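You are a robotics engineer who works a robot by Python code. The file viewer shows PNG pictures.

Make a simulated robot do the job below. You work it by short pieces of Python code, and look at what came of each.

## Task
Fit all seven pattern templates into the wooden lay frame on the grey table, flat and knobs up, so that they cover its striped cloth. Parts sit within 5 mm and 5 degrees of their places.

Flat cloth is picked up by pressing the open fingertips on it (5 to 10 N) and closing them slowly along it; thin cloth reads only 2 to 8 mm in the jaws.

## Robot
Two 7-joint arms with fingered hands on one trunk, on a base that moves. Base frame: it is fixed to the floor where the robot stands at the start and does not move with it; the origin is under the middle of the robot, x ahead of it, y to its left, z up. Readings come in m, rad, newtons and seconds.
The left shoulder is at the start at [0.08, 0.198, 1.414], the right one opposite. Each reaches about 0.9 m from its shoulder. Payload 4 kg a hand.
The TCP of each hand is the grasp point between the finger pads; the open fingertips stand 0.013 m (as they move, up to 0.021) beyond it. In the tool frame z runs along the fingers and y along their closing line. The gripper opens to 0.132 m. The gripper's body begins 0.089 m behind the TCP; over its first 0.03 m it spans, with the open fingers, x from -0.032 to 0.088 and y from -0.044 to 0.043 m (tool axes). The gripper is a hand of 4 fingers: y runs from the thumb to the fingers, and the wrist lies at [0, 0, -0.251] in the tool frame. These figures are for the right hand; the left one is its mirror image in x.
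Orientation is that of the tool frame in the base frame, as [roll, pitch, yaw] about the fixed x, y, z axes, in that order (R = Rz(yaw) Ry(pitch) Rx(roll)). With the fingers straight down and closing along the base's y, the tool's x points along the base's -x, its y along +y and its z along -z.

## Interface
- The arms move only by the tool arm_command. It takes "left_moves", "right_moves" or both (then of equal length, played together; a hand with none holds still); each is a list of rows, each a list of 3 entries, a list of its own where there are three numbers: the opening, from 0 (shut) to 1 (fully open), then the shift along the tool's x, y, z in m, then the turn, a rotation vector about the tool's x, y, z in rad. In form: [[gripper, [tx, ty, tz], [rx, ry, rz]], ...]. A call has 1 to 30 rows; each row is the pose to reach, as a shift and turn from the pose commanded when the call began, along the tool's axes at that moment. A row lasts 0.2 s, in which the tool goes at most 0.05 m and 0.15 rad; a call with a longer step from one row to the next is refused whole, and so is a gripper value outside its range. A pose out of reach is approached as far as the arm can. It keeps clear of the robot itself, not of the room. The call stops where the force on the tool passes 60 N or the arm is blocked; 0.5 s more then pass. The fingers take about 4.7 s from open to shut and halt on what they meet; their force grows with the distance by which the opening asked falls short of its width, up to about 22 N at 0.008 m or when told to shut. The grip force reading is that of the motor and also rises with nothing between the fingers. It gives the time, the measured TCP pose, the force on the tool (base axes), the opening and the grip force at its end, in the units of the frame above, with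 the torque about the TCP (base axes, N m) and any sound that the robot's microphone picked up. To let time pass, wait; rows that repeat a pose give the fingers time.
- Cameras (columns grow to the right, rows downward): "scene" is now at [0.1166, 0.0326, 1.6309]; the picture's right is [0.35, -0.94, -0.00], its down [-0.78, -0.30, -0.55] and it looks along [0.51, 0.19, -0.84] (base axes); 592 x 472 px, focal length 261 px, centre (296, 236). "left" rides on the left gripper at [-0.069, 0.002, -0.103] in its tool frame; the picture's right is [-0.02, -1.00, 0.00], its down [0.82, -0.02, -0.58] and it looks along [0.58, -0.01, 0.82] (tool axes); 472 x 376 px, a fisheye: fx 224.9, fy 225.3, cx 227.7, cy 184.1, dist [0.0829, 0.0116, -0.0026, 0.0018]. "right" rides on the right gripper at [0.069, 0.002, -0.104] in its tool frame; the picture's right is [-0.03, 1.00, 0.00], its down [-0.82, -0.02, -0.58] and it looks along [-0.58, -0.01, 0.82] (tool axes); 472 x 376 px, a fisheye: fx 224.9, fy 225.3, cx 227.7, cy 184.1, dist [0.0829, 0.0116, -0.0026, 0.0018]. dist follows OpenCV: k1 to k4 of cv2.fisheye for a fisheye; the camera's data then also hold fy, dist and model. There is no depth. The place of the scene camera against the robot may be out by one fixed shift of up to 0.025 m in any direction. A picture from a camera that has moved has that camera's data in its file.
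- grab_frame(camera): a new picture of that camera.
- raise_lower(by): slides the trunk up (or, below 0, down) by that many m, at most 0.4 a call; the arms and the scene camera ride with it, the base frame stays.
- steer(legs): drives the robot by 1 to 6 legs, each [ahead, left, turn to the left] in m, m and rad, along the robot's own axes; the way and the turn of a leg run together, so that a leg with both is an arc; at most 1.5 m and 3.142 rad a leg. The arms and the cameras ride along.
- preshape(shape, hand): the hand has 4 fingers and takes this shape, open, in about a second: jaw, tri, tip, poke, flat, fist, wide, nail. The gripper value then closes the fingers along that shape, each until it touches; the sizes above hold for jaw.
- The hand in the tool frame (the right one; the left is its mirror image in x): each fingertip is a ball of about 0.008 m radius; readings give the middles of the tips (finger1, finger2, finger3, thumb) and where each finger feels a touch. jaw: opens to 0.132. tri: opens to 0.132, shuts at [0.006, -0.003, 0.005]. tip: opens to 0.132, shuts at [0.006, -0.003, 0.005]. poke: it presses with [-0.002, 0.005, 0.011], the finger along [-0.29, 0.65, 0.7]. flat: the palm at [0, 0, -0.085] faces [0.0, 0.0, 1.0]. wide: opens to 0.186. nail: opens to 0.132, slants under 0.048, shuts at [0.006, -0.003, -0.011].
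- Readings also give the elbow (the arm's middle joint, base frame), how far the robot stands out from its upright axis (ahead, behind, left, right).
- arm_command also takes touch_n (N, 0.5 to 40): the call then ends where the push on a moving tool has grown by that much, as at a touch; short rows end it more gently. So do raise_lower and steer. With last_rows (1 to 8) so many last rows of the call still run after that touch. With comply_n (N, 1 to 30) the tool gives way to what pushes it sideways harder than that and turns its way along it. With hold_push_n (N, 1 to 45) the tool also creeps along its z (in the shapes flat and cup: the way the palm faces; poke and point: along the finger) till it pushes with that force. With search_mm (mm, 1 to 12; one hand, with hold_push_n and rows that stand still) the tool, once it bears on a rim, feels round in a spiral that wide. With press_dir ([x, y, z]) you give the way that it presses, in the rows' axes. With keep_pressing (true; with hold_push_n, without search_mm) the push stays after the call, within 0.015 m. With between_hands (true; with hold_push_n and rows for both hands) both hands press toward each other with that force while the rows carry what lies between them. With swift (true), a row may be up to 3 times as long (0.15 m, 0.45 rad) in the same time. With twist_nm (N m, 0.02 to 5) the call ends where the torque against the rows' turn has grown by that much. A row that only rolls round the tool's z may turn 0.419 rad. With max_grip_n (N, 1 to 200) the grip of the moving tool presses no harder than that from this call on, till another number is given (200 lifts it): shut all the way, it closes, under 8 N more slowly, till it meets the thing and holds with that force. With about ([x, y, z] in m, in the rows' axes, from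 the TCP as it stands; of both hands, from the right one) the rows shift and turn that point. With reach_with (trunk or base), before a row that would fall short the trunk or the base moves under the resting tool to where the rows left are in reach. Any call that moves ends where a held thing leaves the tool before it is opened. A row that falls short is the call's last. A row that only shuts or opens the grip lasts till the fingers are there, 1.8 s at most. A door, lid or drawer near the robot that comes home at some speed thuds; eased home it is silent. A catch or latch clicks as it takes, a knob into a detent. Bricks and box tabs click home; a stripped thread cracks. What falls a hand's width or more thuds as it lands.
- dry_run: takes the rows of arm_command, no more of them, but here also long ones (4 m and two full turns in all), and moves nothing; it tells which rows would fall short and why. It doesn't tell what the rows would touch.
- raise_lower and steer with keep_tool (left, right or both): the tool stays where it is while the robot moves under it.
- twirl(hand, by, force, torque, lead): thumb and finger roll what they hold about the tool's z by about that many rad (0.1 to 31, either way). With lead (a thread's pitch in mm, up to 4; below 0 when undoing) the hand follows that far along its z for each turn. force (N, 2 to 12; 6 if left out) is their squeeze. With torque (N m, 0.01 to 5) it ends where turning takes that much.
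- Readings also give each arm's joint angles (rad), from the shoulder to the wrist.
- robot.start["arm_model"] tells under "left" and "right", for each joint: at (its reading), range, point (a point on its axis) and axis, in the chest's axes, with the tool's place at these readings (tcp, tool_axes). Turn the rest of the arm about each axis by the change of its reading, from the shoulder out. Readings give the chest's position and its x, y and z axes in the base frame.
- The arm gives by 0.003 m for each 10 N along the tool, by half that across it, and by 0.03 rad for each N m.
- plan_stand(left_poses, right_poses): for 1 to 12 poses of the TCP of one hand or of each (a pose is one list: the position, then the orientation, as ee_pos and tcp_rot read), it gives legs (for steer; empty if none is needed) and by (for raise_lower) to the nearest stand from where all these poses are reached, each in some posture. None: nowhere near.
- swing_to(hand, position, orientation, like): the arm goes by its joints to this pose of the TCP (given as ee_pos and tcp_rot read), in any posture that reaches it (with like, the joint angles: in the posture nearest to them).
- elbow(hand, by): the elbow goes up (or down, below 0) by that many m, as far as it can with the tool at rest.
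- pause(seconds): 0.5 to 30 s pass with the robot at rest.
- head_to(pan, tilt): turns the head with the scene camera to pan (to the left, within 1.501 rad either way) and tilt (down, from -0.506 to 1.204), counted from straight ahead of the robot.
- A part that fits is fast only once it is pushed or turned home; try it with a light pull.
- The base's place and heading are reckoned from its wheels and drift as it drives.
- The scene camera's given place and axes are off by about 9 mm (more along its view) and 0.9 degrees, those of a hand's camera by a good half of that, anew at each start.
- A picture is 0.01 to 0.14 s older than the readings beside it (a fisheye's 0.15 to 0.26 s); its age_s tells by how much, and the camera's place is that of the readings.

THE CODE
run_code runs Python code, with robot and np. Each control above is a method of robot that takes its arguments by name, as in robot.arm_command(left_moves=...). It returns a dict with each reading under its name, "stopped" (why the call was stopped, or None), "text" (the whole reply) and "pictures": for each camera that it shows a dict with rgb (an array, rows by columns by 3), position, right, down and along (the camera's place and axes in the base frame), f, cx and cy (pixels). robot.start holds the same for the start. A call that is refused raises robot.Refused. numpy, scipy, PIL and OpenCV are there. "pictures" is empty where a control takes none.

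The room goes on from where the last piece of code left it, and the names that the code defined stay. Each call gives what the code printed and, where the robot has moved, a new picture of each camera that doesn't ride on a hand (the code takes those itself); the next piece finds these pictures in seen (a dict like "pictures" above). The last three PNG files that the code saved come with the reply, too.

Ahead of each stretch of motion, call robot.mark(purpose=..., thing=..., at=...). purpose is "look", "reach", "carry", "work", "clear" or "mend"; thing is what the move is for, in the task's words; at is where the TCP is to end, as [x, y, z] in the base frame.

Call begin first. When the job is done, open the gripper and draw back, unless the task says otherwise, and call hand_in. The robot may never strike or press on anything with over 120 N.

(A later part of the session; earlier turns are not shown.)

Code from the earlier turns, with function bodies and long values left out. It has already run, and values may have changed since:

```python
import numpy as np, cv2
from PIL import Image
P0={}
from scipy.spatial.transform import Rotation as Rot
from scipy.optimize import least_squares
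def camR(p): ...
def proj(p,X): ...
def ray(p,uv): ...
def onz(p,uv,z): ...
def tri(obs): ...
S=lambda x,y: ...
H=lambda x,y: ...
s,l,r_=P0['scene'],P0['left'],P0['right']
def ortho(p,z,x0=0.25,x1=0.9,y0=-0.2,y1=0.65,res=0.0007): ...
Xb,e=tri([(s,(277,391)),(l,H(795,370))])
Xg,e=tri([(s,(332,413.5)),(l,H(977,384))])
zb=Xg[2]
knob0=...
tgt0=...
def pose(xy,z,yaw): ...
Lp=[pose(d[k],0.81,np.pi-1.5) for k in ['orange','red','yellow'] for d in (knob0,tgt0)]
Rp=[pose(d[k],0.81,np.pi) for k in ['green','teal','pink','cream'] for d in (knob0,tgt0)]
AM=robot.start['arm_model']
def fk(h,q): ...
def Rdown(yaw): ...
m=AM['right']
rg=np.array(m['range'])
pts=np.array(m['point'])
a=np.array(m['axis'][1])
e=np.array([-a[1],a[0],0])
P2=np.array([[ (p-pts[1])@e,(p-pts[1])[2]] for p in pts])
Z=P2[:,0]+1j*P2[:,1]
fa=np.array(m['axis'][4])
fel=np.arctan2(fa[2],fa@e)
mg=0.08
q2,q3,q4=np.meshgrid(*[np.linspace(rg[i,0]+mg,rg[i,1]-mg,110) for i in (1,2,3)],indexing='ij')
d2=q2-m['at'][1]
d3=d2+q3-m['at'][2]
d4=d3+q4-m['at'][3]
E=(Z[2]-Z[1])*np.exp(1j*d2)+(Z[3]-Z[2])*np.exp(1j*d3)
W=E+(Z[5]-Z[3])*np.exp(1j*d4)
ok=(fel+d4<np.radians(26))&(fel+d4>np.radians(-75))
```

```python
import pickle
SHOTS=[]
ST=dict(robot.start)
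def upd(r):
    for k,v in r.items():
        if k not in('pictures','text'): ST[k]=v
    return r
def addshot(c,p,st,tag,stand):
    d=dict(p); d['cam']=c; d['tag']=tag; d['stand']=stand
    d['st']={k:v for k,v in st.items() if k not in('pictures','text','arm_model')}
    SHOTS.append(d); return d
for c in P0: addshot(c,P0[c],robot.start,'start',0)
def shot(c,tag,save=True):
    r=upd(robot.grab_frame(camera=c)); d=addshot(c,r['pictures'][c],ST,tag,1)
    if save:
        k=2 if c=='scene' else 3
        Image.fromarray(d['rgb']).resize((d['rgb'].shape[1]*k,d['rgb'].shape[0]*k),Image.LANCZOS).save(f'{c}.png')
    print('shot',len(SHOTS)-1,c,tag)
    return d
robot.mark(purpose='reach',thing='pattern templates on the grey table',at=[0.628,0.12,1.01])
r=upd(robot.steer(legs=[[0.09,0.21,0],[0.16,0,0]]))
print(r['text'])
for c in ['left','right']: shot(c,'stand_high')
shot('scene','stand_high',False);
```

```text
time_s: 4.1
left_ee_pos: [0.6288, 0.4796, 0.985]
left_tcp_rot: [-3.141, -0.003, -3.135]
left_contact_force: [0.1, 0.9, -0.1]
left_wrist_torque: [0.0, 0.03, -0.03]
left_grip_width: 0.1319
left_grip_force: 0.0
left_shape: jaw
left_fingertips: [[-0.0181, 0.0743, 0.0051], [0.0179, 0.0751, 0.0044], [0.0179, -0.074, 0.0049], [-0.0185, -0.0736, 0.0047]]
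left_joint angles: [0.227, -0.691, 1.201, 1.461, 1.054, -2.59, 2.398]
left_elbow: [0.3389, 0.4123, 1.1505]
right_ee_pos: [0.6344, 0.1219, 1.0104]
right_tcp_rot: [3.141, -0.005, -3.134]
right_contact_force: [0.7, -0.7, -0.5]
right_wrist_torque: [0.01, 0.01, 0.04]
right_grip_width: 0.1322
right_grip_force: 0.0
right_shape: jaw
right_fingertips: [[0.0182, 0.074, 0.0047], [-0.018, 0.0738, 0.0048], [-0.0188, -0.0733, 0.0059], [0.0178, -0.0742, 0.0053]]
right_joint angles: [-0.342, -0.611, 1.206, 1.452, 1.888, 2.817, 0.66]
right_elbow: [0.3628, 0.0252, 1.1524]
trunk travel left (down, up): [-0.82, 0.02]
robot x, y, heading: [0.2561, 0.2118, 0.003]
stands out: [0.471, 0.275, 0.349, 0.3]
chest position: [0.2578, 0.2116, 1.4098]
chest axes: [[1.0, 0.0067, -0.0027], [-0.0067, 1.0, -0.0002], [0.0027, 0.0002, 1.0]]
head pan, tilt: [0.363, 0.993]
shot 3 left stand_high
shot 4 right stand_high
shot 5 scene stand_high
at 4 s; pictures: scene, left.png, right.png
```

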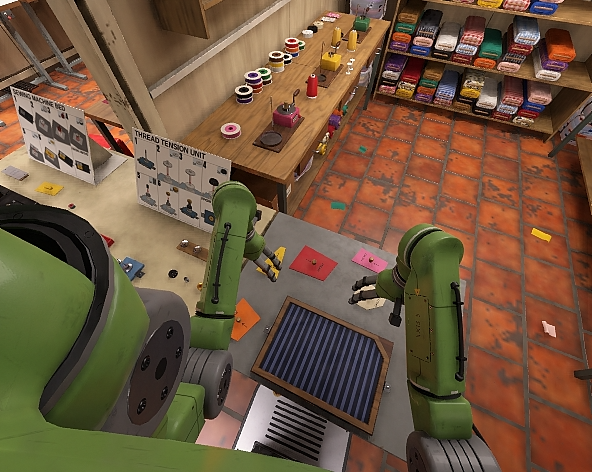

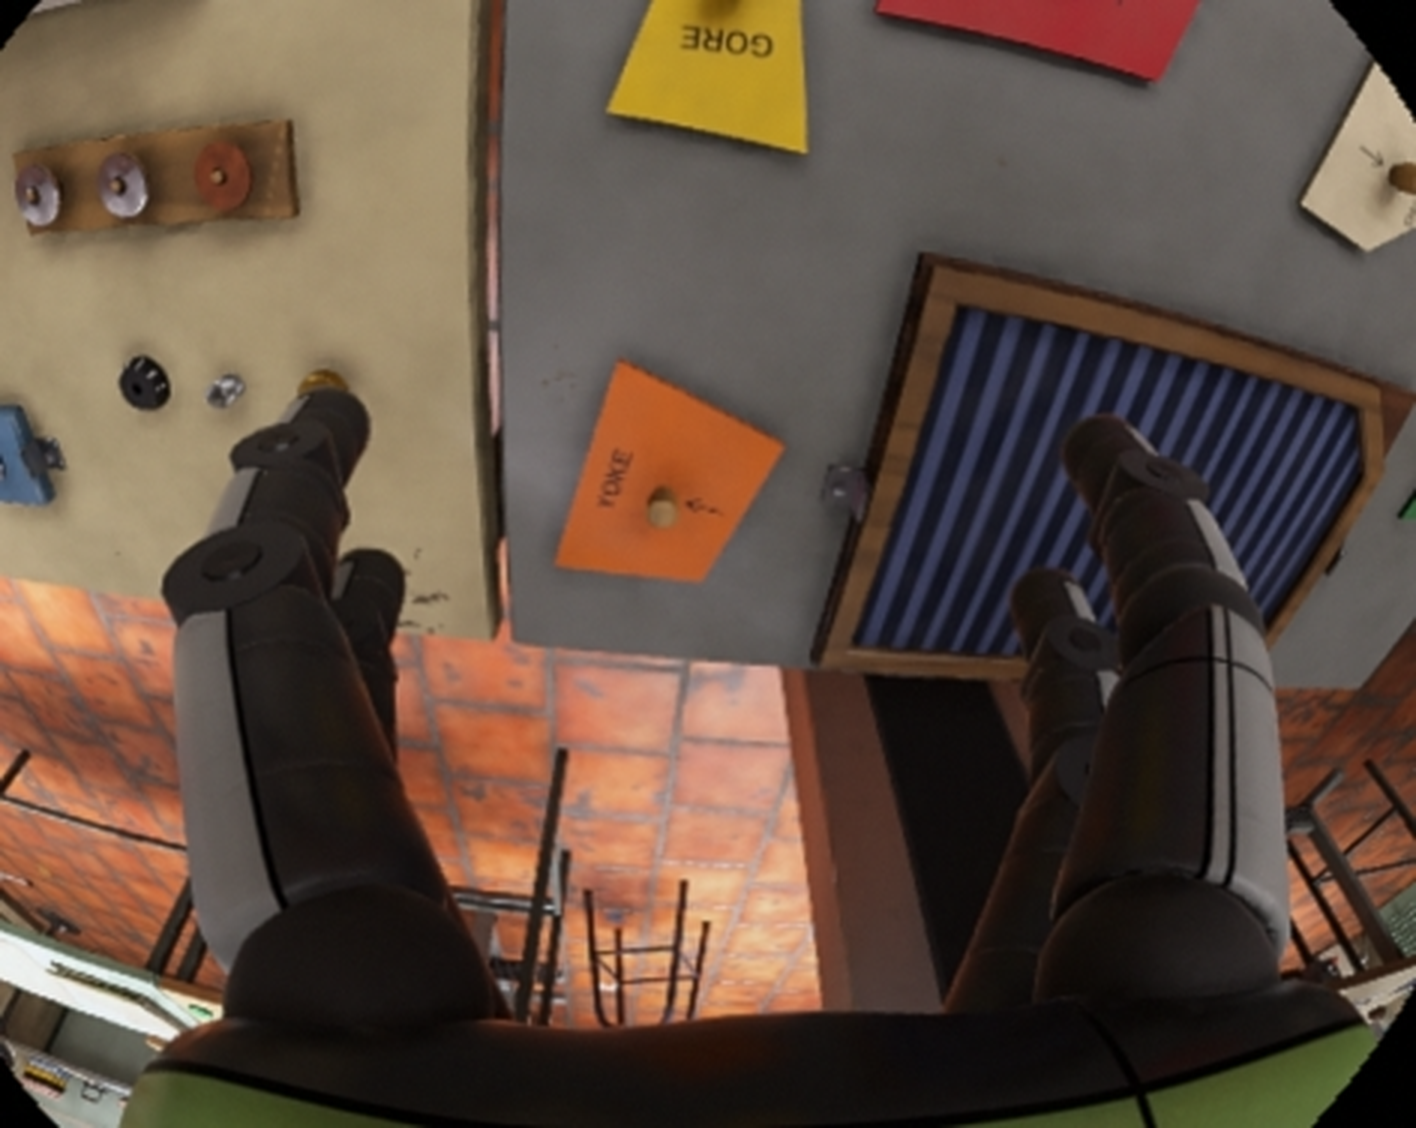

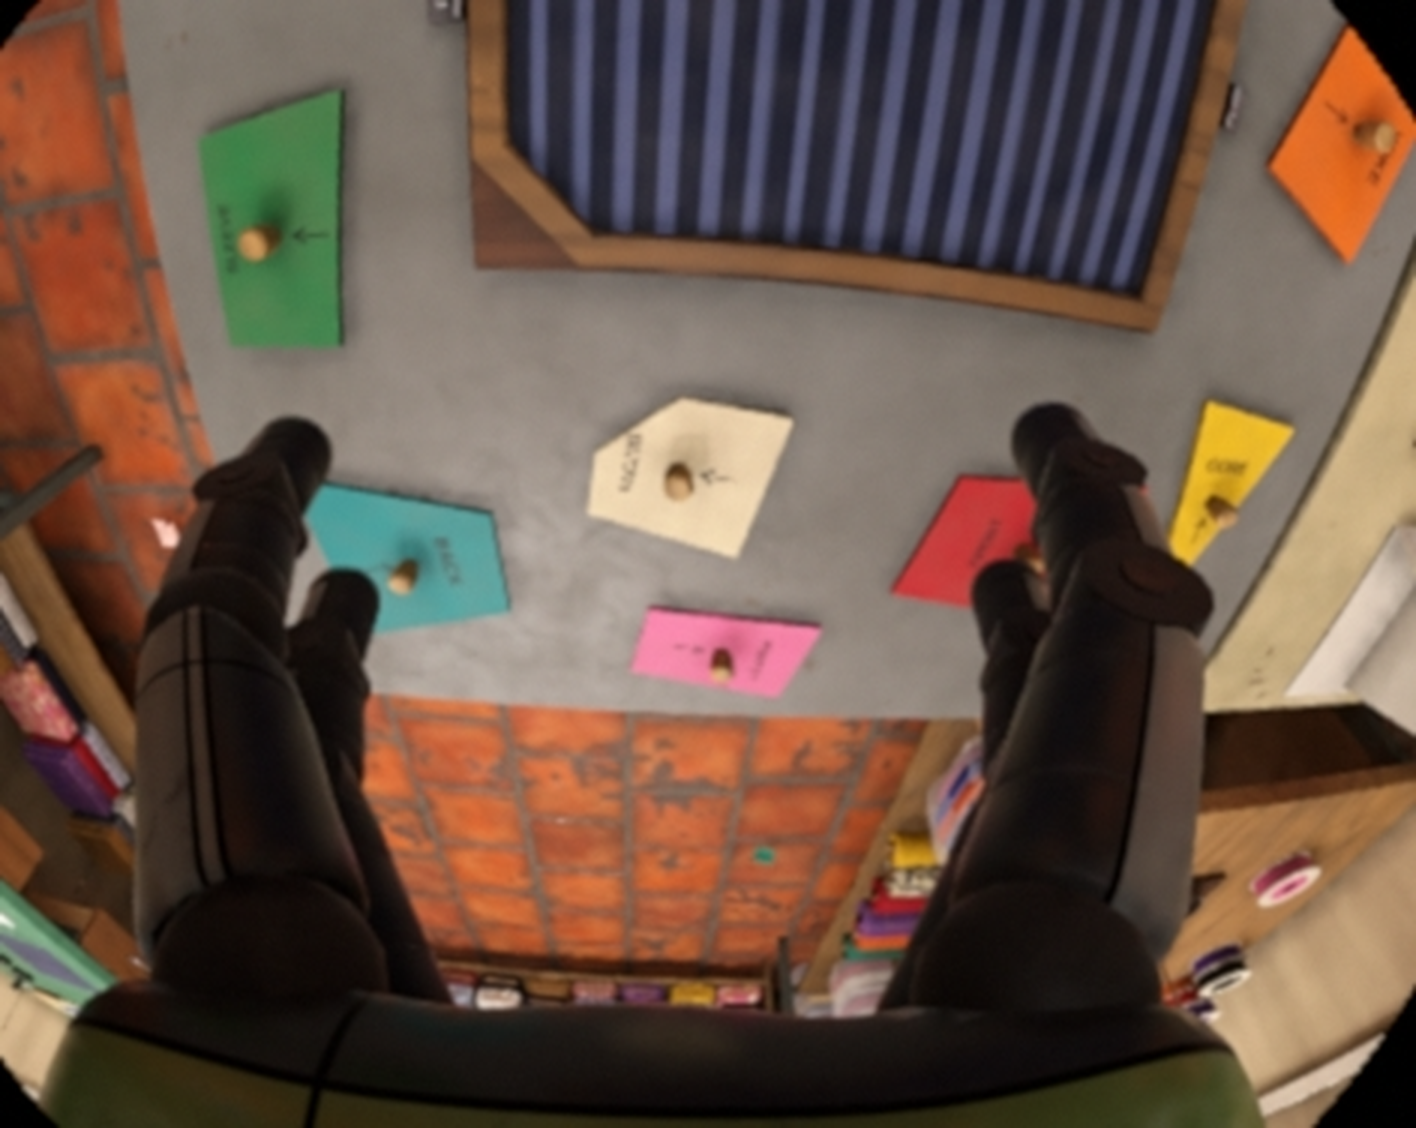

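```python
O=lambda u,v:(1.0-v*0.0007,0.68-u*0.0007)
V0=dict(red=[(403,200),(599,245),(562,368),(369,362)],pink=[(695,110),(843,147),(820,232),(657,205)],
 cream=[(745,283),(867,328),(860,385),(787,433),(704,415)],teal=[(950,226),(1110,194),(1130,373),(949,333)],
 green=[(1050,483),(1146,492),(1128,653),(1011,664)],yellow=[(277,253),(309,255),(337,452),(207,420)],orange=[(212,575),(340,640),(293,772),(170,760)])
V0={k:np.array([O(*p) for p in v]) for k,v in V0.items()}
NAMES=list(V0)
clk={3:dict(orange={0:(620,360),1:(786,446),2:(702,582),3:(556,566)},yellow={2:(806,153),3:(608,111)},red={3:(877,11),2:(1158,82)},cream={4:(1301,203),3:(1366,251)},
        fo={0:(934,262),4:(818,668)},fi={0:(958,303),4:(851,648),1:(1358,405),2:(1364,474)}),
     4:dict(green={0:(339,346),1:(231,346),2:(200,139),3:(340,91)},teal={0:(508,609),3:(490,515)},cream={0:(738,557),1:(588,513),2:(596,453),3:(683,398),4:(793,419)},
        pink={0:(776,696),1:(632,672),2:(650,608),3:(821,626)},red={1:(893,591),2:(960,478)},yellow={2:(1209,401),3:(1294,428)},orange={0:(1349,263),1:(1271,168),2:(1350,28)},
        fo={0:(1153,331),1:(579,264),2:(470,155)},fi={0:(1142,298),1:(594,235),2:(510,143)}),
     2:dict(green={0:(731,687),1:(635,681),2:(641,551),3:(778,537)},teal={0:(801,824),1:(676,839),2:(656,756),3:(807,774)},cream={0:(967,789),1:(878,772),2:(896,740),3:(954,711)},
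        pink={1:(872,849),2:(894,815)},yellow={2:(1277,676),3:(1329,679),0:(1243,765),1:(1227,767)},orange={0:(1385,589),1:(1352,550)},
        fo={3:(953,280),4:(1405,378),0:(1256,653),1:(927,652),2:(877,594)},fi={3:(976,318),4:(1381,394),0:(1249,637),1:(943,636),2:(904,587)}),
     1:dict(orange={2:(250,114),3:(106,127)},fo={4:(410,230),3:(1152,328)},fi={4:(444,193),3:(1146,291)})}
CL=[(si,o,i,np.array(H(*uv))) for si,d in clk.items() for o,dd in d.items() for i,uv in dd.items()]
for o,ids in dict(red=range(4),pink=range(4),cream=range(5),teal=range(4),green=[0,1],yellow=[0,1],orange=[3]).items():
    for i in ids: CL.append((0,o,i,proj(s,[*V0[o][i],0.78])))
def R2(a): return np.array([[np.cos(a),-np.sin(a)],[np.sin(a),np.cos(a)]])
def offs(V,d):
    # V clockwise seen from above; d>0 outward
    n=len(V); E=np.roll(V,-1,0)-V; E=E/np.linalg.norm(E,axis=1)[:,None]; N=np.stack([-E[:,1],E[:,0]],1)
    Np=np.roll(N,1,0)
    return V+d*(N+Np)/(1+(N*Np).sum(1))[:,None]
def cen(V):
    W=np.roll(V,-1,0); c=V[:,0]*W[:,1]-V[:,1]*W[:,0]
    return ((V+W)*c[:,None]).sum(0)/(3*c.sum())
M={'V_'+k:V0[k].copy() for k in NAMES}
M.update(fpose=np.array([0.52,0.21,-0.06]),fdim=np.array([0.215,0.325,0.04,0.04,0.015]),zt=np.array([0.775]),zf=np.array([0.797]),
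         c_left=np.zeros(6),c_right=np.zeros(6),c_scene=np.zeros(6),stand=np.zeros(3))
def flocal(M):
    h,w,a,b,t=M['fdim']
    return np.array([[h/2,w/2],[h/2,-w/2+a],[h/2-b,-w/2],[-h/2,-w/2],[-h/2,w/2]])
def fpoly(M,outer=False):
    V=flocal(M)
    if outer: V=offs(V,M['fdim'][4])
    V=V@R2(M['fpose'][2]).T+M['fpose'][:2]
    return np.c_[V,np.full(5,M['zf'][0])]
def camof(M,si):
    p=SHOTS[si]; q={k:p[k] for k in('f','cx','cy','fy','dist','rgb') if k in p}
    U,_,Vt=np.linalg.svd(camR(p)); R=U@Vt; c=M['c_'+p['cam']]
    pos=p['position']+R@c[:3]; R=R@Rot.from_rotvec(c[3:]).as_matrix()
    if p['stand']==0:
        Rs=Rot.from_rotvec([0,0,M['stand'][2]]).as_matrix(); pos=Rs@pos+np.r_[M['stand'][:2],0]; R=Rs@R
    if f's{si}' in M:
        e=M[f's{si}']; pos=pos+e[:3]; R=Rot.from_rotvec(e[3:]).as_matrix()@R
    q.update(position=pos,right=R[:,0],down=R[:,1],along=R[:,2]); return q
def poly(M,o,si=None):
    if o=='fi': return fpoly(M)
    if o=='fo': return fpoly(M,True)
    V=M['V_'+o]; return np.c_[V,np.full(len(V),M['zt'][0])]
def solve(M,keys,fun,**kw):
    sh=[M[k].shape for k in keys]; sz=np.cumsum([0]+[M[k].size for k in keys])
    def un(x):
        N=dict(M)
        for k,a,b,s_ in zip(keys,sz,sz[1:],sh): N[k]=x[a:b].reshape(s_)
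        return N
    res=least_squares(lambda x:fun(un(x)),np.concatenate([M[k].ravel() for k in keys]),x_scale=0.01,**kw)
    N=un(res.x); sd=un(np.sqrt(np.diag(np.linalg.pinv(res.jac.T@res.jac))))
    return N,{k:sd[k] for k in keys},res
def f_clk(M):
    C={si:camof(M,si) for si in range(5)}
    r=[(proj(C[si],poly(M,o)[i])-uv)/0.6 for si,o,i,uv in CL]
    r+=[M['c_left']/np.r_[[.003]*3,[.006]*3],M['c_right']/np.r_[[.003]*3,[.006]*3],M['c_scene']/np.r_[[.015]*3,[.012]*3],M['stand']/[.008,.008,.012]]
    return np.concatenate(r)
M,sd,res=solve(M,list(M),f_clk,loss='soft_l1')
print('rms',np.sqrt(np.mean(res.fun**2)))
for k in M:
    if k[0]!='V': print(k,M[k],sd[k])
def descr(M):
    for k in NAMES:
        V=M['V_'+k]; E=np.roll(V,-1,0)-V; a=np.arctan2(E[:,1],E[:,0])
        print(k,'cen',cen(V),'sides',np.round(np.linalg.norm(E,axis=1)*1000,1),'ang',np.round(np.degrees((a-np.roll(a,1)+np.pi)%(2*np.pi)),1))
descr(M)
print('green knob',tri([(camof(M,2),H(693,641)),(camof(M,4),H(253,246))]))
print('teal knob',tri([(camof(M,2),H(735,820)),(camof(M,4),H(400,583))]))
print('orange knob',tri([(camof(M,3),H(662,513)),(camof(M,4),H(1385,136))]))
```

```text
rms 0.8172436818401709
fpose [ 0.5167  0.2091 -0.0765] [0.0026 0.0028 0.0048]
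fdim [0.2086 0.3189 0.0387 0.0407 0.016 ] [0.0025 0.0036 0.0009 0.0009 0.0004]
zt [0.7861] [0.0043]
zf [0.7925] [0.0043]
c_left [-0.0018  0.0008 -0.0002  0.0118 -0.0045 -0.0015] [0.0034 0.0026 0.0022 0.0052 0.0035 0.0039]
c_right [-0.0014  0.0001  0.0007  0.0014  0.0056  0.0015] [0.0031 0.0023 0.0024 0.0025 0.0032 0.0038]
c_scene [ 0.009   0.0026  0.0013 -0.0008  0.0016  0.0116] [0.0093 0.0077 0.0072 0.0071 0.0084 0.0052]
stand [ 0.0052  0.0042 -0.0001] [0.0031 0.0029 0.002 ]
red cen [0.797  0.3341] sides [139.2  86.7 132.5 113.4] ang [ 89.1  84.9 106.9  79.1]
pink cen [0.8759 0.1426] sides [104.   58.5 112.8  69.9] ang [96.2 90.6 95.  78.1]
cream cen [0.7447 0.1223] sides [92.5 39.3 56.3 60.  93.1] ang [ 86.1  99.5 134.2 134.7  85.4]
teal cen [ 0.7977 -0.0573] sides [111.5 123.8 125.4  71.4] ang [101.1  84.6  70.3 104. ]
green cen [ 0.5953 -0.083 ] sides [ 66.9 109.5  80.9 126.8] ang [ 95.7  89.9 102.   72.5]
yellow cen [0.7484 0.4706] sides [ 22.8 133.   83.  126.4] ang [105.9 100.9  72.9  80.4]
orange cen [0.5255 0.4925] sides [ 91.   92.3  83.1 124.8] ang [ 80.8  93.7 108.2  77.2]
green knob (array([ 0.5985, -0.0855,  0.8036]), [array([-0.1,  0.1]), array([ 0.1, -0.1])])
teal knob (array([ 0.8007, -0.0538,  0.8038]), [array([-0.1,  0.1]), array([ 0.1, -0.2])])
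orange knob (array([0.523 , 0.4916, 0.8042]), [array([-0.1,  0.4]), array([-0.3,  0.2])])
at 4 s; pictures: none, as the robot has not moved
```

```python
robot.mark(purpose='reach',thing='green pattern template',at=[0.596,-0.084,0.88])
r=upd(robot.raise_lower(by=-0.10)); print(r['text'])
for c in ['left','right']: shot(c,'stand_low')
r=upd(robot.preshape(shape='tri',hand='right'))
print({k:v for k,v in r.items() if k.startswith('right')})
d=shot('right','tri_open',False)
Image.fromarray(d['rgb']).resize((944,752),Image.LANCZOS).save('right2.png')
```

```text
time_s: 5.8
left_ee_pos: [0.6269, 0.4799, 0.8858]
left_tcp_rot: [3.141, -0.002, -3.138]
left_contact_force: [1.1, 0.5, 0.7]
left_wrist_torque: [-0.01, 0.02, 0.02]
left_grip_width: 0.1319
left_grip_force: 0.1
left_shape: jaw
left_fingertips: [[-0.0181, 0.0743, 0.0051], [0.0179, 0.0751, 0.0044], [0.0179, -0.074, 0.0049], [-0.0185, -0.0736, 0.0047]]
left_joint angles: [0.227, -0.675, 1.171, 1.478, 1.066, -2.604, 2.409]
left_elbow: [0.3414, 0.4121, 1.0519]
right_ee_pos: [0.6337, 0.1212, 0.9115]
right_tcp_rot: [3.141, -0.003, -3.134]
right_contact_force: [0.2, -0.2, -0.6]
right_wrist_torque: [0.01, 0.0, -0.01]
right_grip_width: 0.1322
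right_grip_force: 0.0
right_shape: jaw
right_fingertips: [[0.0182, 0.074, 0.0047], [-0.018, 0.0738, 0.0048], [-0.0188, -0.0733, 0.0059], [0.0178, -0.0742, 0.0053]]
right_joint angles: [-0.34, -0.595, 1.18, 1.468, 1.874, 2.831, 0.644]
right_elbow: [0.3633, 0.0229, 1.0535]
trunk travel left (down, up): [-0.72, 0.12]
robot x, y, heading: [0.256, 0.2118, 0.003]
stands out: [0.469, 0.275, 0.349, 0.299]
chest position: [0.2563, 0.2114, 1.3129]
chest axes: [[1.0, 0.0068, -0.0011], [-0.0068, 1.0, -0.0003], [0.0011, 0.0003, 1.0]]
head pan, tilt: [0.363, 0.993]
shot 6 left stand_low
shot 7 right stand_low
{'right_ee_pos': [0.6338, 0.1211, 0.9113], 'right_tcp_rot': [3.141, -0.003, -3.134], 'right_contact_force': [0.0, 0.3, -0.3], 'right_wrist_torque': [0.03, 0.02, 0.01], 'right_grip_width': 0.1322, 'right_grip_force': 0.1, 'right_shape': 'tri', 'right_fingertips': [[0.0182, 0.074, 0.0047], [-0.018, 0.0738, 0.0048], [-0.0188, -0.0733, 0.0059], [0.0178, -0.0742, 0.0053]], 'right_joint angles': [-0.34, -0.595, 1.178, 1.47, 1.876, 2.829, 0.646], 'right_elbow': [0.3621, 0.0227, 1.0505]}
shot 8 right tri_open
at 7 s; pictures: scene, left.png, right.png, right2.png
```

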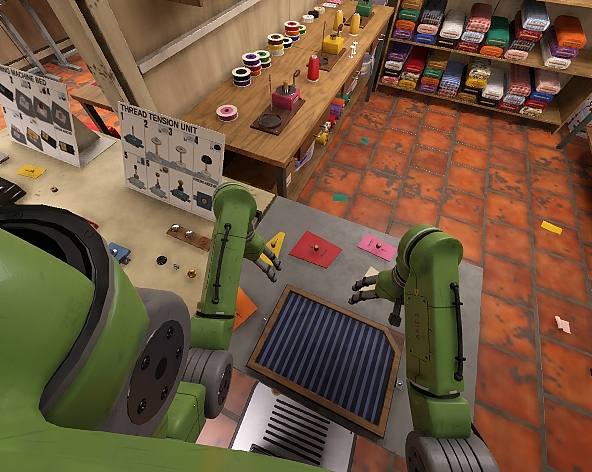

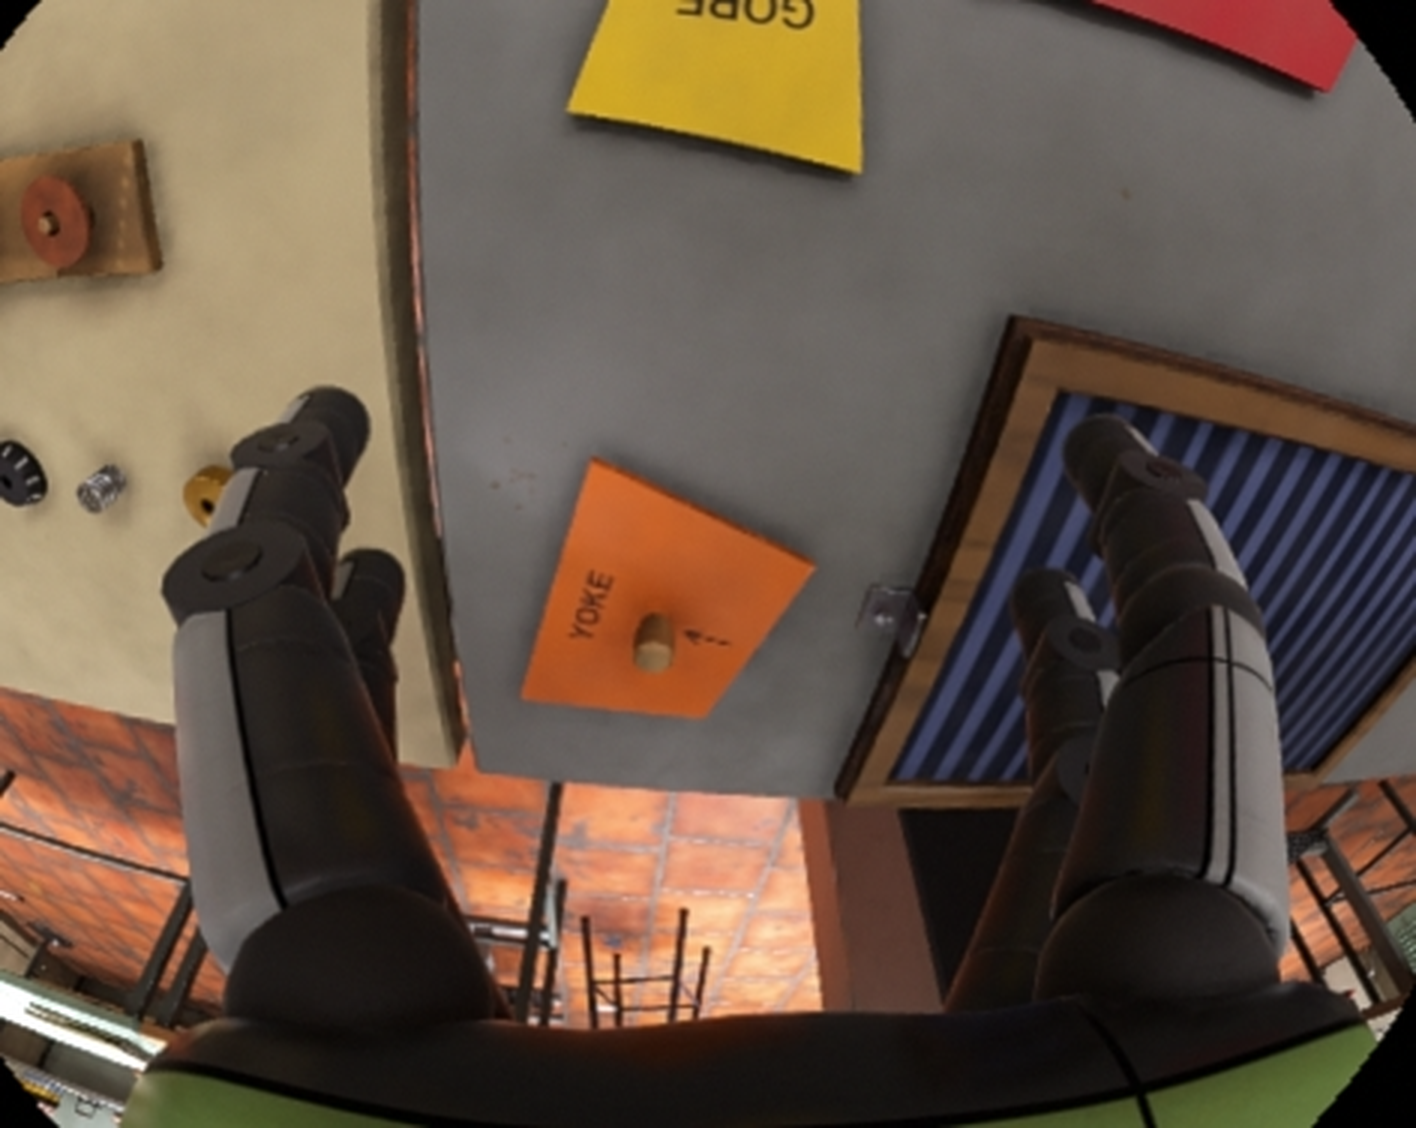

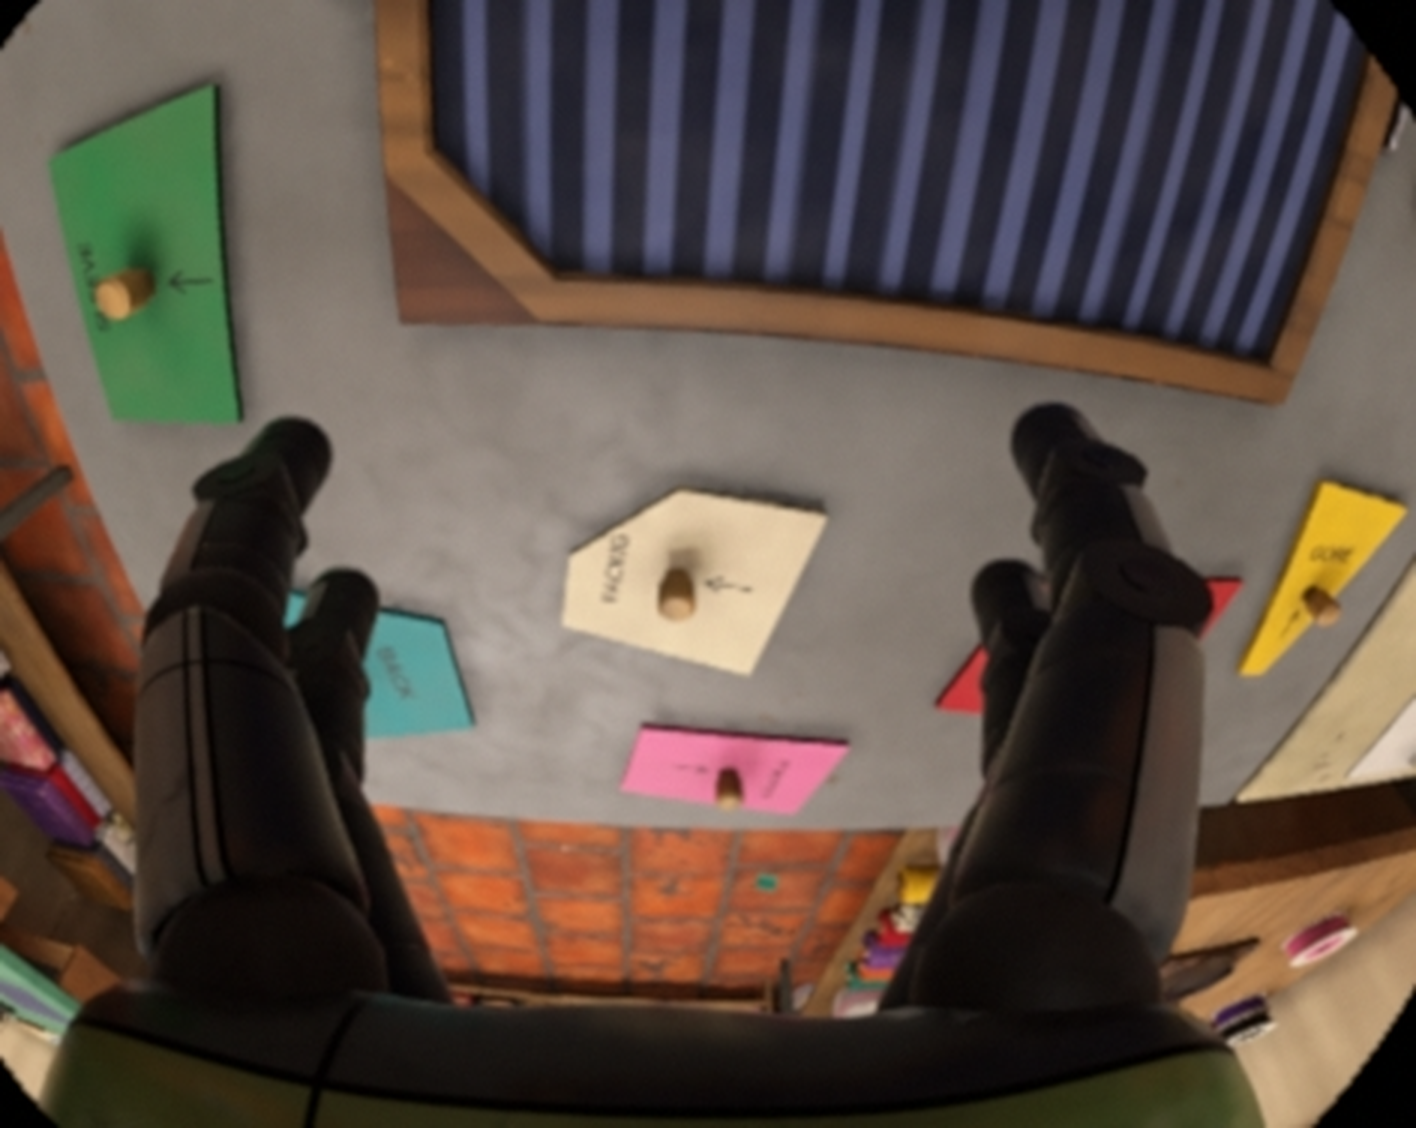

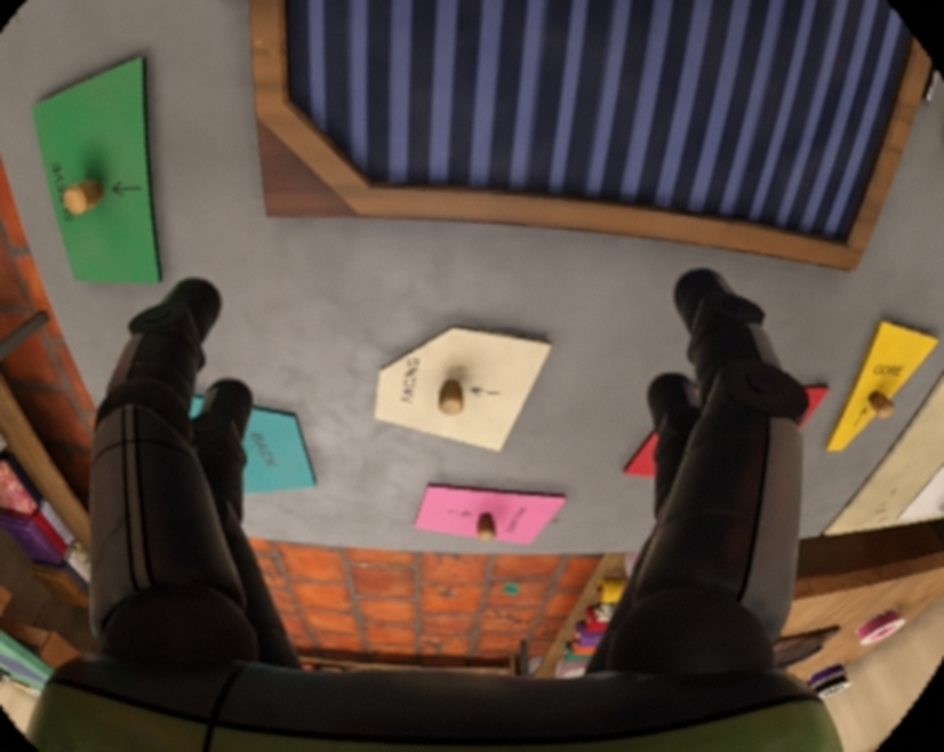

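```python
from scipy.special import ndtr
clk2={6:dict(orange={0:(593,461),1:(816,570),2:(703,717),3:(521,698)},yellow={2:(861,174),3:(568,111)},red={2:(1329,92)},fo={0:(1030,336),4:(845,803)},fi={0:(1057,389),4:(886,783)}),
      7:dict(green={0:(236,422),1:(113,419),2:(50,161),3:(214,87)},teal={0:(472,725),3:(442,623)},cream={0:(750,674),1:(562,624),2:(570,555),3:(679,491),4:(827,516)},
        pink={0:(793,813),1:(622,789),2:(643,728),3:(849,744)},red={1:(938,708),3:(1242,580)},yellow={0:(1260,675),1:(1242,674),2:(1324,483),3:(1406,510)},
        fo={0:(1284,403),1:(536,319),2:(385,170)},fi={0:(1270,368),1:(555,279),2:(430,149)})}
CL+=[(si,o,i,np.array(H(*uv))) for si,d in clk2.items() for o,dd in d.items() for i,uv in dd.items()]
def prior(M):
    r=[M['c_left']/np.r_[[.003]*3,[.006]*3],M['c_right']/np.r_[[.003]*3,[.006]*3],M['c_scene']/np.r_[[.015]*3,[.012]*3],M['stand']/[.008,.008,.012]]
    r+=[M[k]/np.r_[[.0004]*3,[.0012]*3] for k in M if k[0]=='s' and k[1:].isdigit()]
    return r
def f_clk(M):
    C={si:camof(M,si) for si in range(8)}
    return np.concatenate([(proj(C[si],poly(M,o)[i])-uv)/0.6 for si,o,i,uv in CL]+prior(M))
M,sd,res=solve(M,list(M),f_clk,loss='soft_l1')
print('rms',np.sqrt(np.mean(res.fun**2)))
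for k in M:
    if k[0]!='V': print(k,M[k],sd[k])
descr(M)
print('green knob',tri([(camof(M,2),H(693,641)),(camof(M,4),H(253,246)),(camof(M,7),H(113,299))]))
print('cream knob',tri([(camof(M,2),H(954,764)),(camof(M,4),H(678,487)),(camof(M,7),H(676,606))]))
print('orange knob',tri([(camof(M,3),H(662,513)),(camof(M,4),H(1385,136)),(camof(M,6),H(652,657))]))
def zoom(si,x,y,w=40,k=14):
    return Image.fromarray(SHOTS[si]['rgb']).crop((x-w,y-w,x+w,y+w)).resize((2*w*k,2*w*k),Image.NEAREST)
zoom(6,222,196,52,10).save('a.png'); zoom(7,232,194,52,10).save('b.png')
```

```text
rms 1.0250127381842602
fpose [ 0.5125  0.208  -0.0725] [0.0026 0.0037 0.0048]
fdim [0.2106 0.3225 0.0392 0.0416 0.0158] [0.0012 0.0017 0.0006 0.0007 0.0004]
zt [0.7833] [0.0028]
zf [0.791] [0.0028]
c_left [-0.0035 -0.0024 -0.     -0.0038 -0.0035 -0.003 ] [0.0039 0.003  0.0022 0.0035 0.0033 0.004 ]
c_right [-0.0027 -0.0004 -0.0017  0.005   0.006  -0.0004] [0.0037 0.0023 0.0028 0.0021 0.0031 0.0038]
c_scene [ 0.0071  0.0028 -0.0042 -0.0021  0.0019  0.0104] [0.0093 0.0076 0.005  0.007  0.0082 0.0051]
stand [0.0027 0.0018 0.0008] [0.0015 0.0019 0.0017]
red cen [0.7951 0.335 ] sides [139.1  87.7 133.5 113.7] ang [ 89.7  84.9 106.5  78.9]
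pink cen [0.8747 0.1426] sides [105.3  57.9 113.3  70.1] ang [95.7 90.3 95.7 78.3]
cream cen [0.7427 0.1216] sides [93.3 39.7 56.  61.2 93.6] ang [ 86.5  99.2 134.  135.4  84.8]
teal cen [ 0.7962 -0.0594] sides [112.3 124.5 126.7  72.3] ang [101.4  84.7  70.6 103.3]
green cen [ 0.5924 -0.0862] sides [ 67.1 110.   82.3 127.9] ang [ 96.   90.  102.1  71.9]
yellow cen [0.7444 0.4719] sides [ 19.8 132.7  83.9 128.5] ang [103.  105.4  72.7  78.9]
orange cen [0.5205 0.4943] sides [ 92.5  94.   83.2 126.6] ang [ 80.6  93.2 108.7  77.4]
green knob (array([ 0.5956, -0.0886,  0.8016]), [array([-0.2,  0.1]), array([ 0.4, -0.6]), array([-0.3,  0.6])])
cream knob (array([0.7377, 0.1157, 0.8017]), [array([-0.5,  0.5]), array([ 0.6, -0.7]), array([ 0.1, -0.1])])
orange knob (array([0.519 , 0.4932, 0.8036]), [array([-0.3,  1. ]), array([-0. ,  0.3]), array([ 0.5, -1. ])])
at 7 s; pictures: a.png, b.png
```

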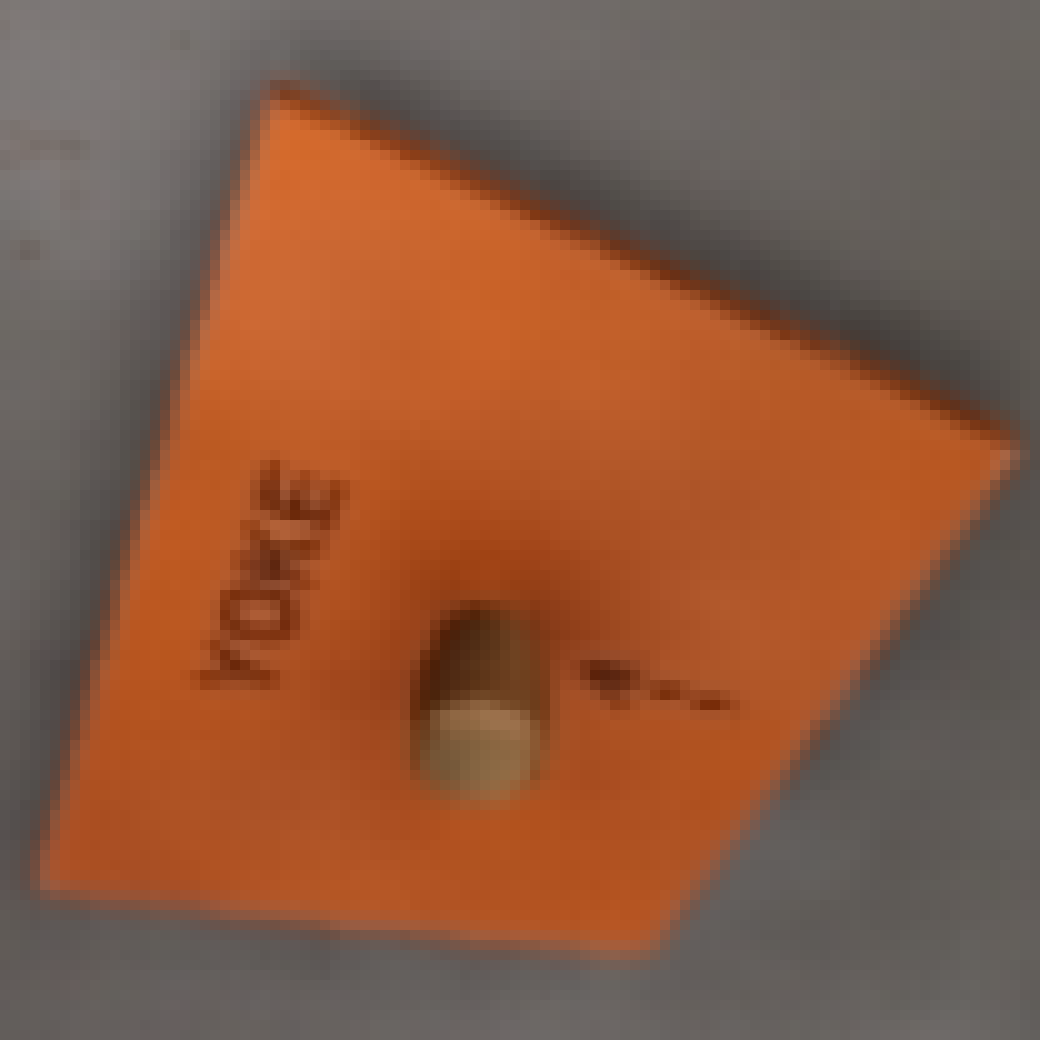

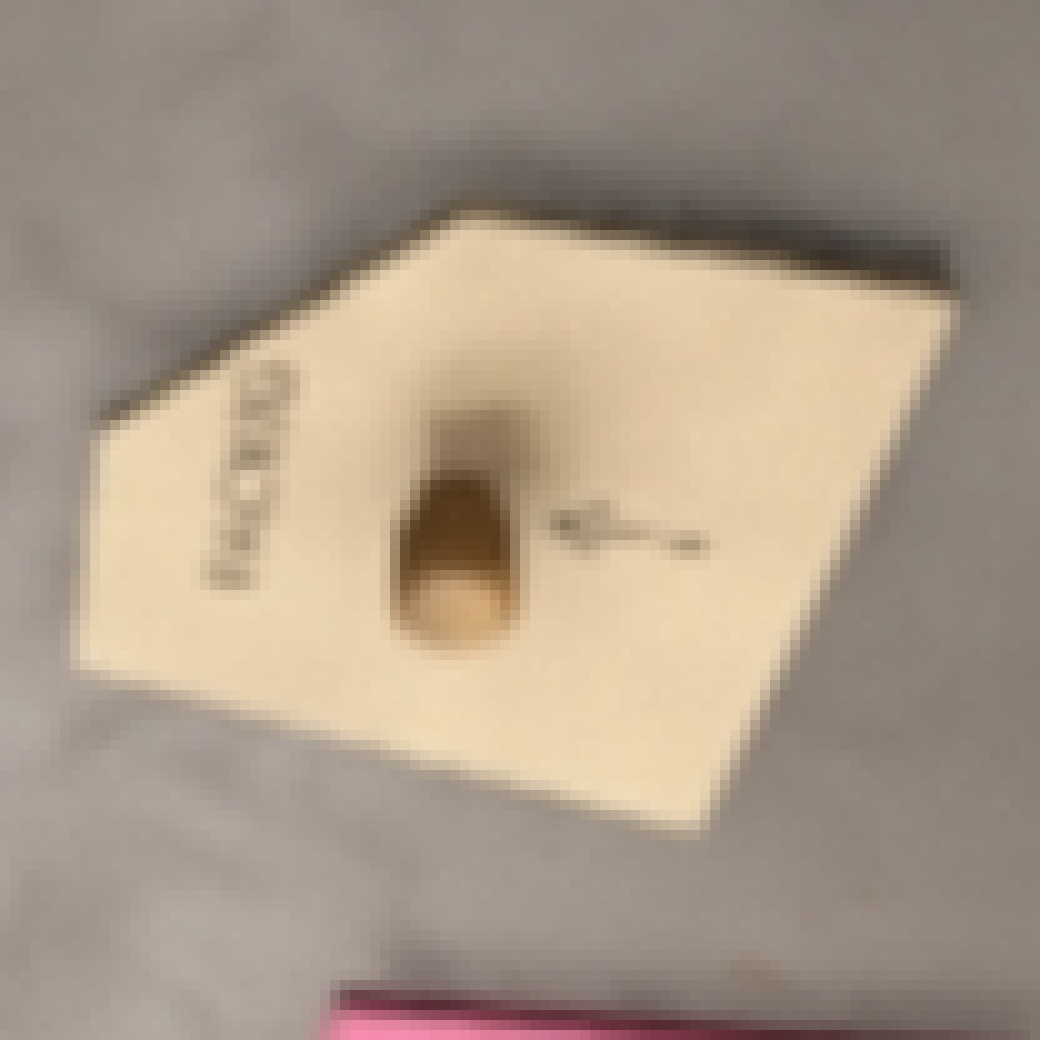

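```python
TH=0.006
COL=dict(green=(52,122,62),orange=(205,95,40),cream=(225,205,165),pink=(235,120,165),teal=(62,140,140),yellow=(215,170,35),red=(180,40,50),fi=(125,85,50),fo=(125,85,50))
def cdist(a,b):
    a=np.asarray(a,float);b=np.asarray(b,float)
    return np.degrees(np.arccos(np.clip(a@b/np.linalg.norm(a)/np.linalg.norm(b),-1,1)))
def meas_edge(C,A,B,nout,th,col,rng=2.5,seglen=12,margin=3.5,sig=0.9,inw=4.0):
    # A,B: top edge; nout: horizontal unit normal pointing off the top face
    img=C['rgb']; hh,ww=img.shape[:2]
    ts=np.linspace(0,1,200); PP=A+ts[:,None]*(B-A); uv=proj(C,PP)
    front=((PP-C['position'])@C['along'])/np.linalg.norm(PP-C['position'],axis=1)>0.35
    ok=front&(uv[:,0]>6)&(uv[:,0]<ww-7)&(uv[:,1]>6)&(uv[:,1]<hh-7)&(np.hypot(uv[:,0]-ww/2,uv[:,1]-hh/2)<262)
    if ok.sum()<3: return []
    sl=np.r_[0,np.cumsum(np.minimum(np.linalg.norm(np.diff(uv,axis=0),axis=1),50))]
    ok&=(sl>margin)&(sl<sl[-1]-margin)
    if ok.sum()<3: return []
    s0,s1=sl[ok].min(),sl[ok].max()
    if s1-s0<4: return []
    n=max(1,int(round((s1-s0)/seglen))); L=(s1-s0)/n; out=[]
    for j in range(n):
        t=np.interp(s0+(j+.5)*L,sl,ts); P=A+t*(B-A); u=proj(C,P)
        tg=proj(C,P+1e-3*(B-A))-u; tg/=np.linalg.norm(tg); nn=np.array([-tg[1],tg[0]])
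        if (proj(C,P+1e-4*nout)-u)@nn<0: nn=-nn
        w=max(0,(proj(C,P-[0,0,th])-u)@nn)
        wo=min(w,4.0); Rr=int(L/2+wo+rng+6)
        xs,ys=np.meshgrid(np.arange(int(u[0])-Rr,int(u[0])+Rr+1),np.arange(int(u[1])-Rr,int(u[1])+Rr+1))
        dd=(xs-u[0])*nn[0]+(ys-u[1])*nn[1]; al=(xs-u[0])*tg[0]+(ys-u[1])*tg[1]
        base=(abs(al)<=L/2)&(xs>=0)&(xs<ww)&(ys>=0)&(ys<hh)
        oc=0; good=True
        for rr,st_ in ((rng,0.35),(0.5,0.05)):
            k=base&(dd>oc-inw-(rr-0.5))&(dd<oc+wo+3+(rr-0.5))
            d=dd[k]; I=img[ys[k],xs[k]].astype(float)
            if len(d)<20 or d.min()>oc-2.5 or d.max()<oc+2: good=False;break
            os_=oc+np.arange(-rr,rr+1e-6,st_)
            ks=np.array([0.3,0.45,0.6,0.75,0.9]) if w>0.3 else np.array([0.6])
            F1=ndtr((d[None]-os_[:,None])/sig); F2=ndtr((d[None]-os_[:,None]-w)/sig)
            a=(1-F1)[:,None]+ks[None,:,None]*(F1-F2)[:,None]; b=np.broadcast_to(F2[:,None],a.shape)
            X=np.stack([a,b],-1); G=np.einsum('okni,oknj->okij',X,X)+1e-3*np.eye(2); Y=np.einsum('okni,nc->okic',X,I)
            cf=np.linalg.solve(G,Y); err=(I**2).sum()-(cf*Y).sum((2,3))
            io,ik=np.unravel_index(err.argmin(),err.shape); oc=os_[io]
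            if rr==rng and io in(0,len(os_)-1): good=False;break
        if not good: continue
        ct,cb=cf[io,ik]; rms=np.sqrt(max(err.min(),0)/I.size)
        con=np.linalg.norm(ct-cb) if w<4 else np.linalg.norm(ct)*(1-ks[ik])
        if cdist(ct,col)>9 or np.linalg.norm(ct)<0.42*np.linalg.norm(col) or con<22 or rms>0.075*con+2.5: continue
        out.append(dict(uv=u+oc*nn,n=nn,o=oc,w=w,ct=ct,cb=cb,k=ks[ik],rms=rms))
    return out
def fingermask(si):
    p=SHOTS[si]
    if 'fm' in p: return p['fm']
    h=p['cam']; st=p['st']; R=Rot.from_euler('xyz',st[h+'_tcp_rot']).as_matrix(); T=np.array(st[h+'_ee_pos'])
    m=np.zeros(p['rgb'].shape[:2],np.uint8); sx=1 if h=='right' else -1
    for tip,b in zip(st[h+'_fingertips'],[(1,1),(-1,1),(-1,-1),(1,-1)]):
        tip=np.array(tip); b0=np.array([0.018*b[0]*sx,0.036*b[1],-0.075]); mid=(tip+b0)/2+[0,0.012*b[1],0]
        for t in np.linspace(0,1,30):
            P=T+R@(tip*(1-t)**2+(2*mid-(tip+b0)/2)*2*t*(1-t)+b0*t*t); u=proj(p,P)
            cv2.circle(m,(int(u[0]),int(u[1])),int(235*(0.0105+0.002*t)/np.linalg.norm(P-p['position']))+5,1,-1)
    p['fm']=m; return m
OBS={}
def measure(si,objs,rng=2.5,only=None):
    C=camof(M,si); fm=fingermask(si)
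    for o in objs:
        Pn=poly(M,o,si); L=[]
        for i in range(len(Pn)):
            if only is not None and i not in only: continue
            A,B=Pn[i],Pn[(i+1)%len(Pn)]; e=(B-A)/np.linalg.norm(B-A); n=np.array([-e[1],e[0],0])*(-1 if o=='fi' else 1)
            for d in meas_edge(C,A,B,n,0.014 if o=='fo' else TH,COL[o],rng=rng,sig=0.95 if SHOTS[si]['cam']=='right' else 0.75):
                if fm[int(d['uv'][1]),int(d['uv'][0])]: continue
                d['e']=i; L.append(d)
        OBS[(si,o)]=L
def edge_res(M,C,si,o,L):
    Pn=poly(M,o,si); ei=np.array([d['e'] for d in L]); A=Pn[ei]-C['position']; B=Pn[(ei+1)%len(Pn)]-C['position']
    if 'rc' not in L[0]:
        I=dict(C,right=np.eye(3)[0],down=np.eye(3)[1],along=np.eye(3)[2])
        for d in L: d['rc']=ray(I,d['uv']); d['rc2']=ray(I,d['uv']+d['n'])
    N=np.cross(A,B)@camR(C); r1=(N*np.array([d['rc'] for d in L])).sum(1); r2=(N*np.array([d['rc2'] for d in L])).sum(1)
    return r1/(r2-r1)   # px, + = measured edge lies outside of model top face
def overlay(si,objs,name,k=3,box=None,extra=None):
    C=camof(M,si); im=cv2.resize(SHOTS[si]['rgb'],None,fx=k,fy=k,interpolation=cv2.INTER_CUBIC).copy()
    def dr(Pn,c):
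        for i in range(len(Pn)):
            PP=Pn[i]+np.linspace(0,1,40)[:,None]*(Pn[(i+1)%len(Pn)]-Pn[i]); f=((PP-C['position'])@C['along'])/np.linalg.norm(PP-C['position'],axis=1)>0.3
            if f.sum()>1: cv2.polylines(im,[np.round(((proj(C,PP[f])+.5)*k-.5)*8).astype(np.int32)],False,c,1,cv2.LINE_AA,3)
    for o in objs:
        dr(poly(M,o,si),(255,255,255))
        for d in OBS.get((si,o),[]): cv2.circle(im,tuple(int(v) for v in np.round((d['uv']+.5)*k-.5)),2,(0,255,255),-1)
    for Pn in (extra or []): dr(Pn,(0,255,0))
    if box: im=im[box[1]*k:box[3]*k,box[0]*k:box[2]*k]
    Image.fromarray(im).save(name)
def f_edge(M,sis=None):
    r=[]; Cs={}
    for (si,o),L in OBS.items():
        if not L or (sis is not None and si not in sis): continue
        if si not in Cs: Cs[si]=camof(M,si)
        r.append(edge_res(M,Cs[si],si,o,L)/np.array([0.3 if d['w']<0.3 else 0.5 for d in L]))
    return np.concatenate(r+prior(M))
for si in [1,2,3,4,6,7]: M[f's{si}']=np.zeros(6)
import time; t0=time.time()
for it in range(2):
    for si in [1,2,3,4,6,7]: measure(si,NAMES+['fi','fo'])
    M0=dict(M)
    M,sd,res=solve(M,[k for k in M if k!='c_scene'],lambda N:np.concatenate([f_edge(N)]+[(N['V_'+k]-M0['V_'+k]).ravel()/0.004 for k in NAMES]),loss='soft_l1',max_nfev=8)
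    print('rms',np.sqrt(np.mean(res.fun**2)),len(res.fun),time.time()-t0)
for k in M:
    if k[0]!='V': print(k,M[k],sd.get(k))
descr(M)
overlay(7,NAMES+['fi','fo'],'a.png'); overlay(3,NAMES+['fi','fo'],'b.png')
```

```text
rms 1.138661644673304 575 2.6143674850463867
rms 0.7971644828746041 580 5.543523073196411
fpose [ 0.5121  0.2085 -0.0747] [0.001  0.0009 0.0028]
fdim [0.2143 0.322  0.0426 0.0429 0.0153] [0.0008 0.001  0.0005 0.0004 0.0001]
zt [0.785] [0.0028]
zf [0.7936] [0.0028]
c_left [-0.0007 -0.0026 -0.0004 -0.005  -0.0094 -0.0049] [0.0013 0.002  0.0023 0.0025 0.0026 0.0026]
c_right [-0.0003 -0.0018 -0.0029 -0.0006 -0.0002 -0.0012] [0.0011 0.0018 0.0024 0.0019 0.0023 0.0023]
c_scene [ 0.0071  0.0028 -0.0042 -0.0021  0.0019  0.0104] None
stand [0.0006 0.004  0.0005] [0.0013 0.0015 0.0016]
s1 [-0.0002  0.0006 -0.0001  0.0011  0.0003 -0.0005] [0.0004 0.0008 0.0004 0.0016 0.0012 0.0012]
s2 [ 0.0002 -0.0005  0.0001 -0.0002 -0.0003 -0.0005] [0.0004 0.0007 0.0004 0.001  0.0011 0.0012]
s3 [-0.0001 -0.0003  0.0013 -0.0005  0.0001 -0.0003] [0.0004 0.0004 0.0008 0.0011 0.0011 0.001 ]
s4 [-0.0006  0.0011 -0.0008  0.0004  0.0012  0.0006] [0.0005 0.0006 0.0006 0.001  0.0014 0.001 ]
s6 [ 0.0005 -0.0001 -0.0007 -0.0001 -0.0003  0.0011] [0.0005 0.0004 0.0007 0.0011 0.0011 0.0011]
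s7 [ 0.0001 -0.0001  0.0004 -0.0002 -0.0006 -0.0001] [0.0004 0.0004 0.0005 0.0009 0.0011 0.0009]
red cen [0.795  0.3352] sides [138.6  88.8 132.8 114.2] ang [ 89.8  84.9 106.3  79. ]
pink cen [0.8757 0.1435] sides [106.7  57.2 115.4  70.6] ang [95.9 90.7 95.7 77.7]
cream cen [0.742  0.1224] sides [92.9 39.5 56.7 61.7 95. ] ang [ 86.6  99.7 134.7 134.7  84.3]
teal cen [ 0.7977 -0.0593] sides [113.8 125.1 126.8  74.1] ang [101.5  84.1  71.7 102.7]
green cen [ 0.5917 -0.0851] sides [ 68.5 110.7  83.6 129.3] ang [ 95.7  90.1 102.3  71.8]
yellow cen [0.7442 0.4697] sides [ 19.5 132.7  84.2 128.2] ang [108.  100.7  73.5  77.8]
orange cen [0.5199 0.4935] sides [ 92.9  95.7  84.3 127.9] ang [ 81.   93.4 108.   77.6]
at 7 s; pictures: a.png, b.png
```

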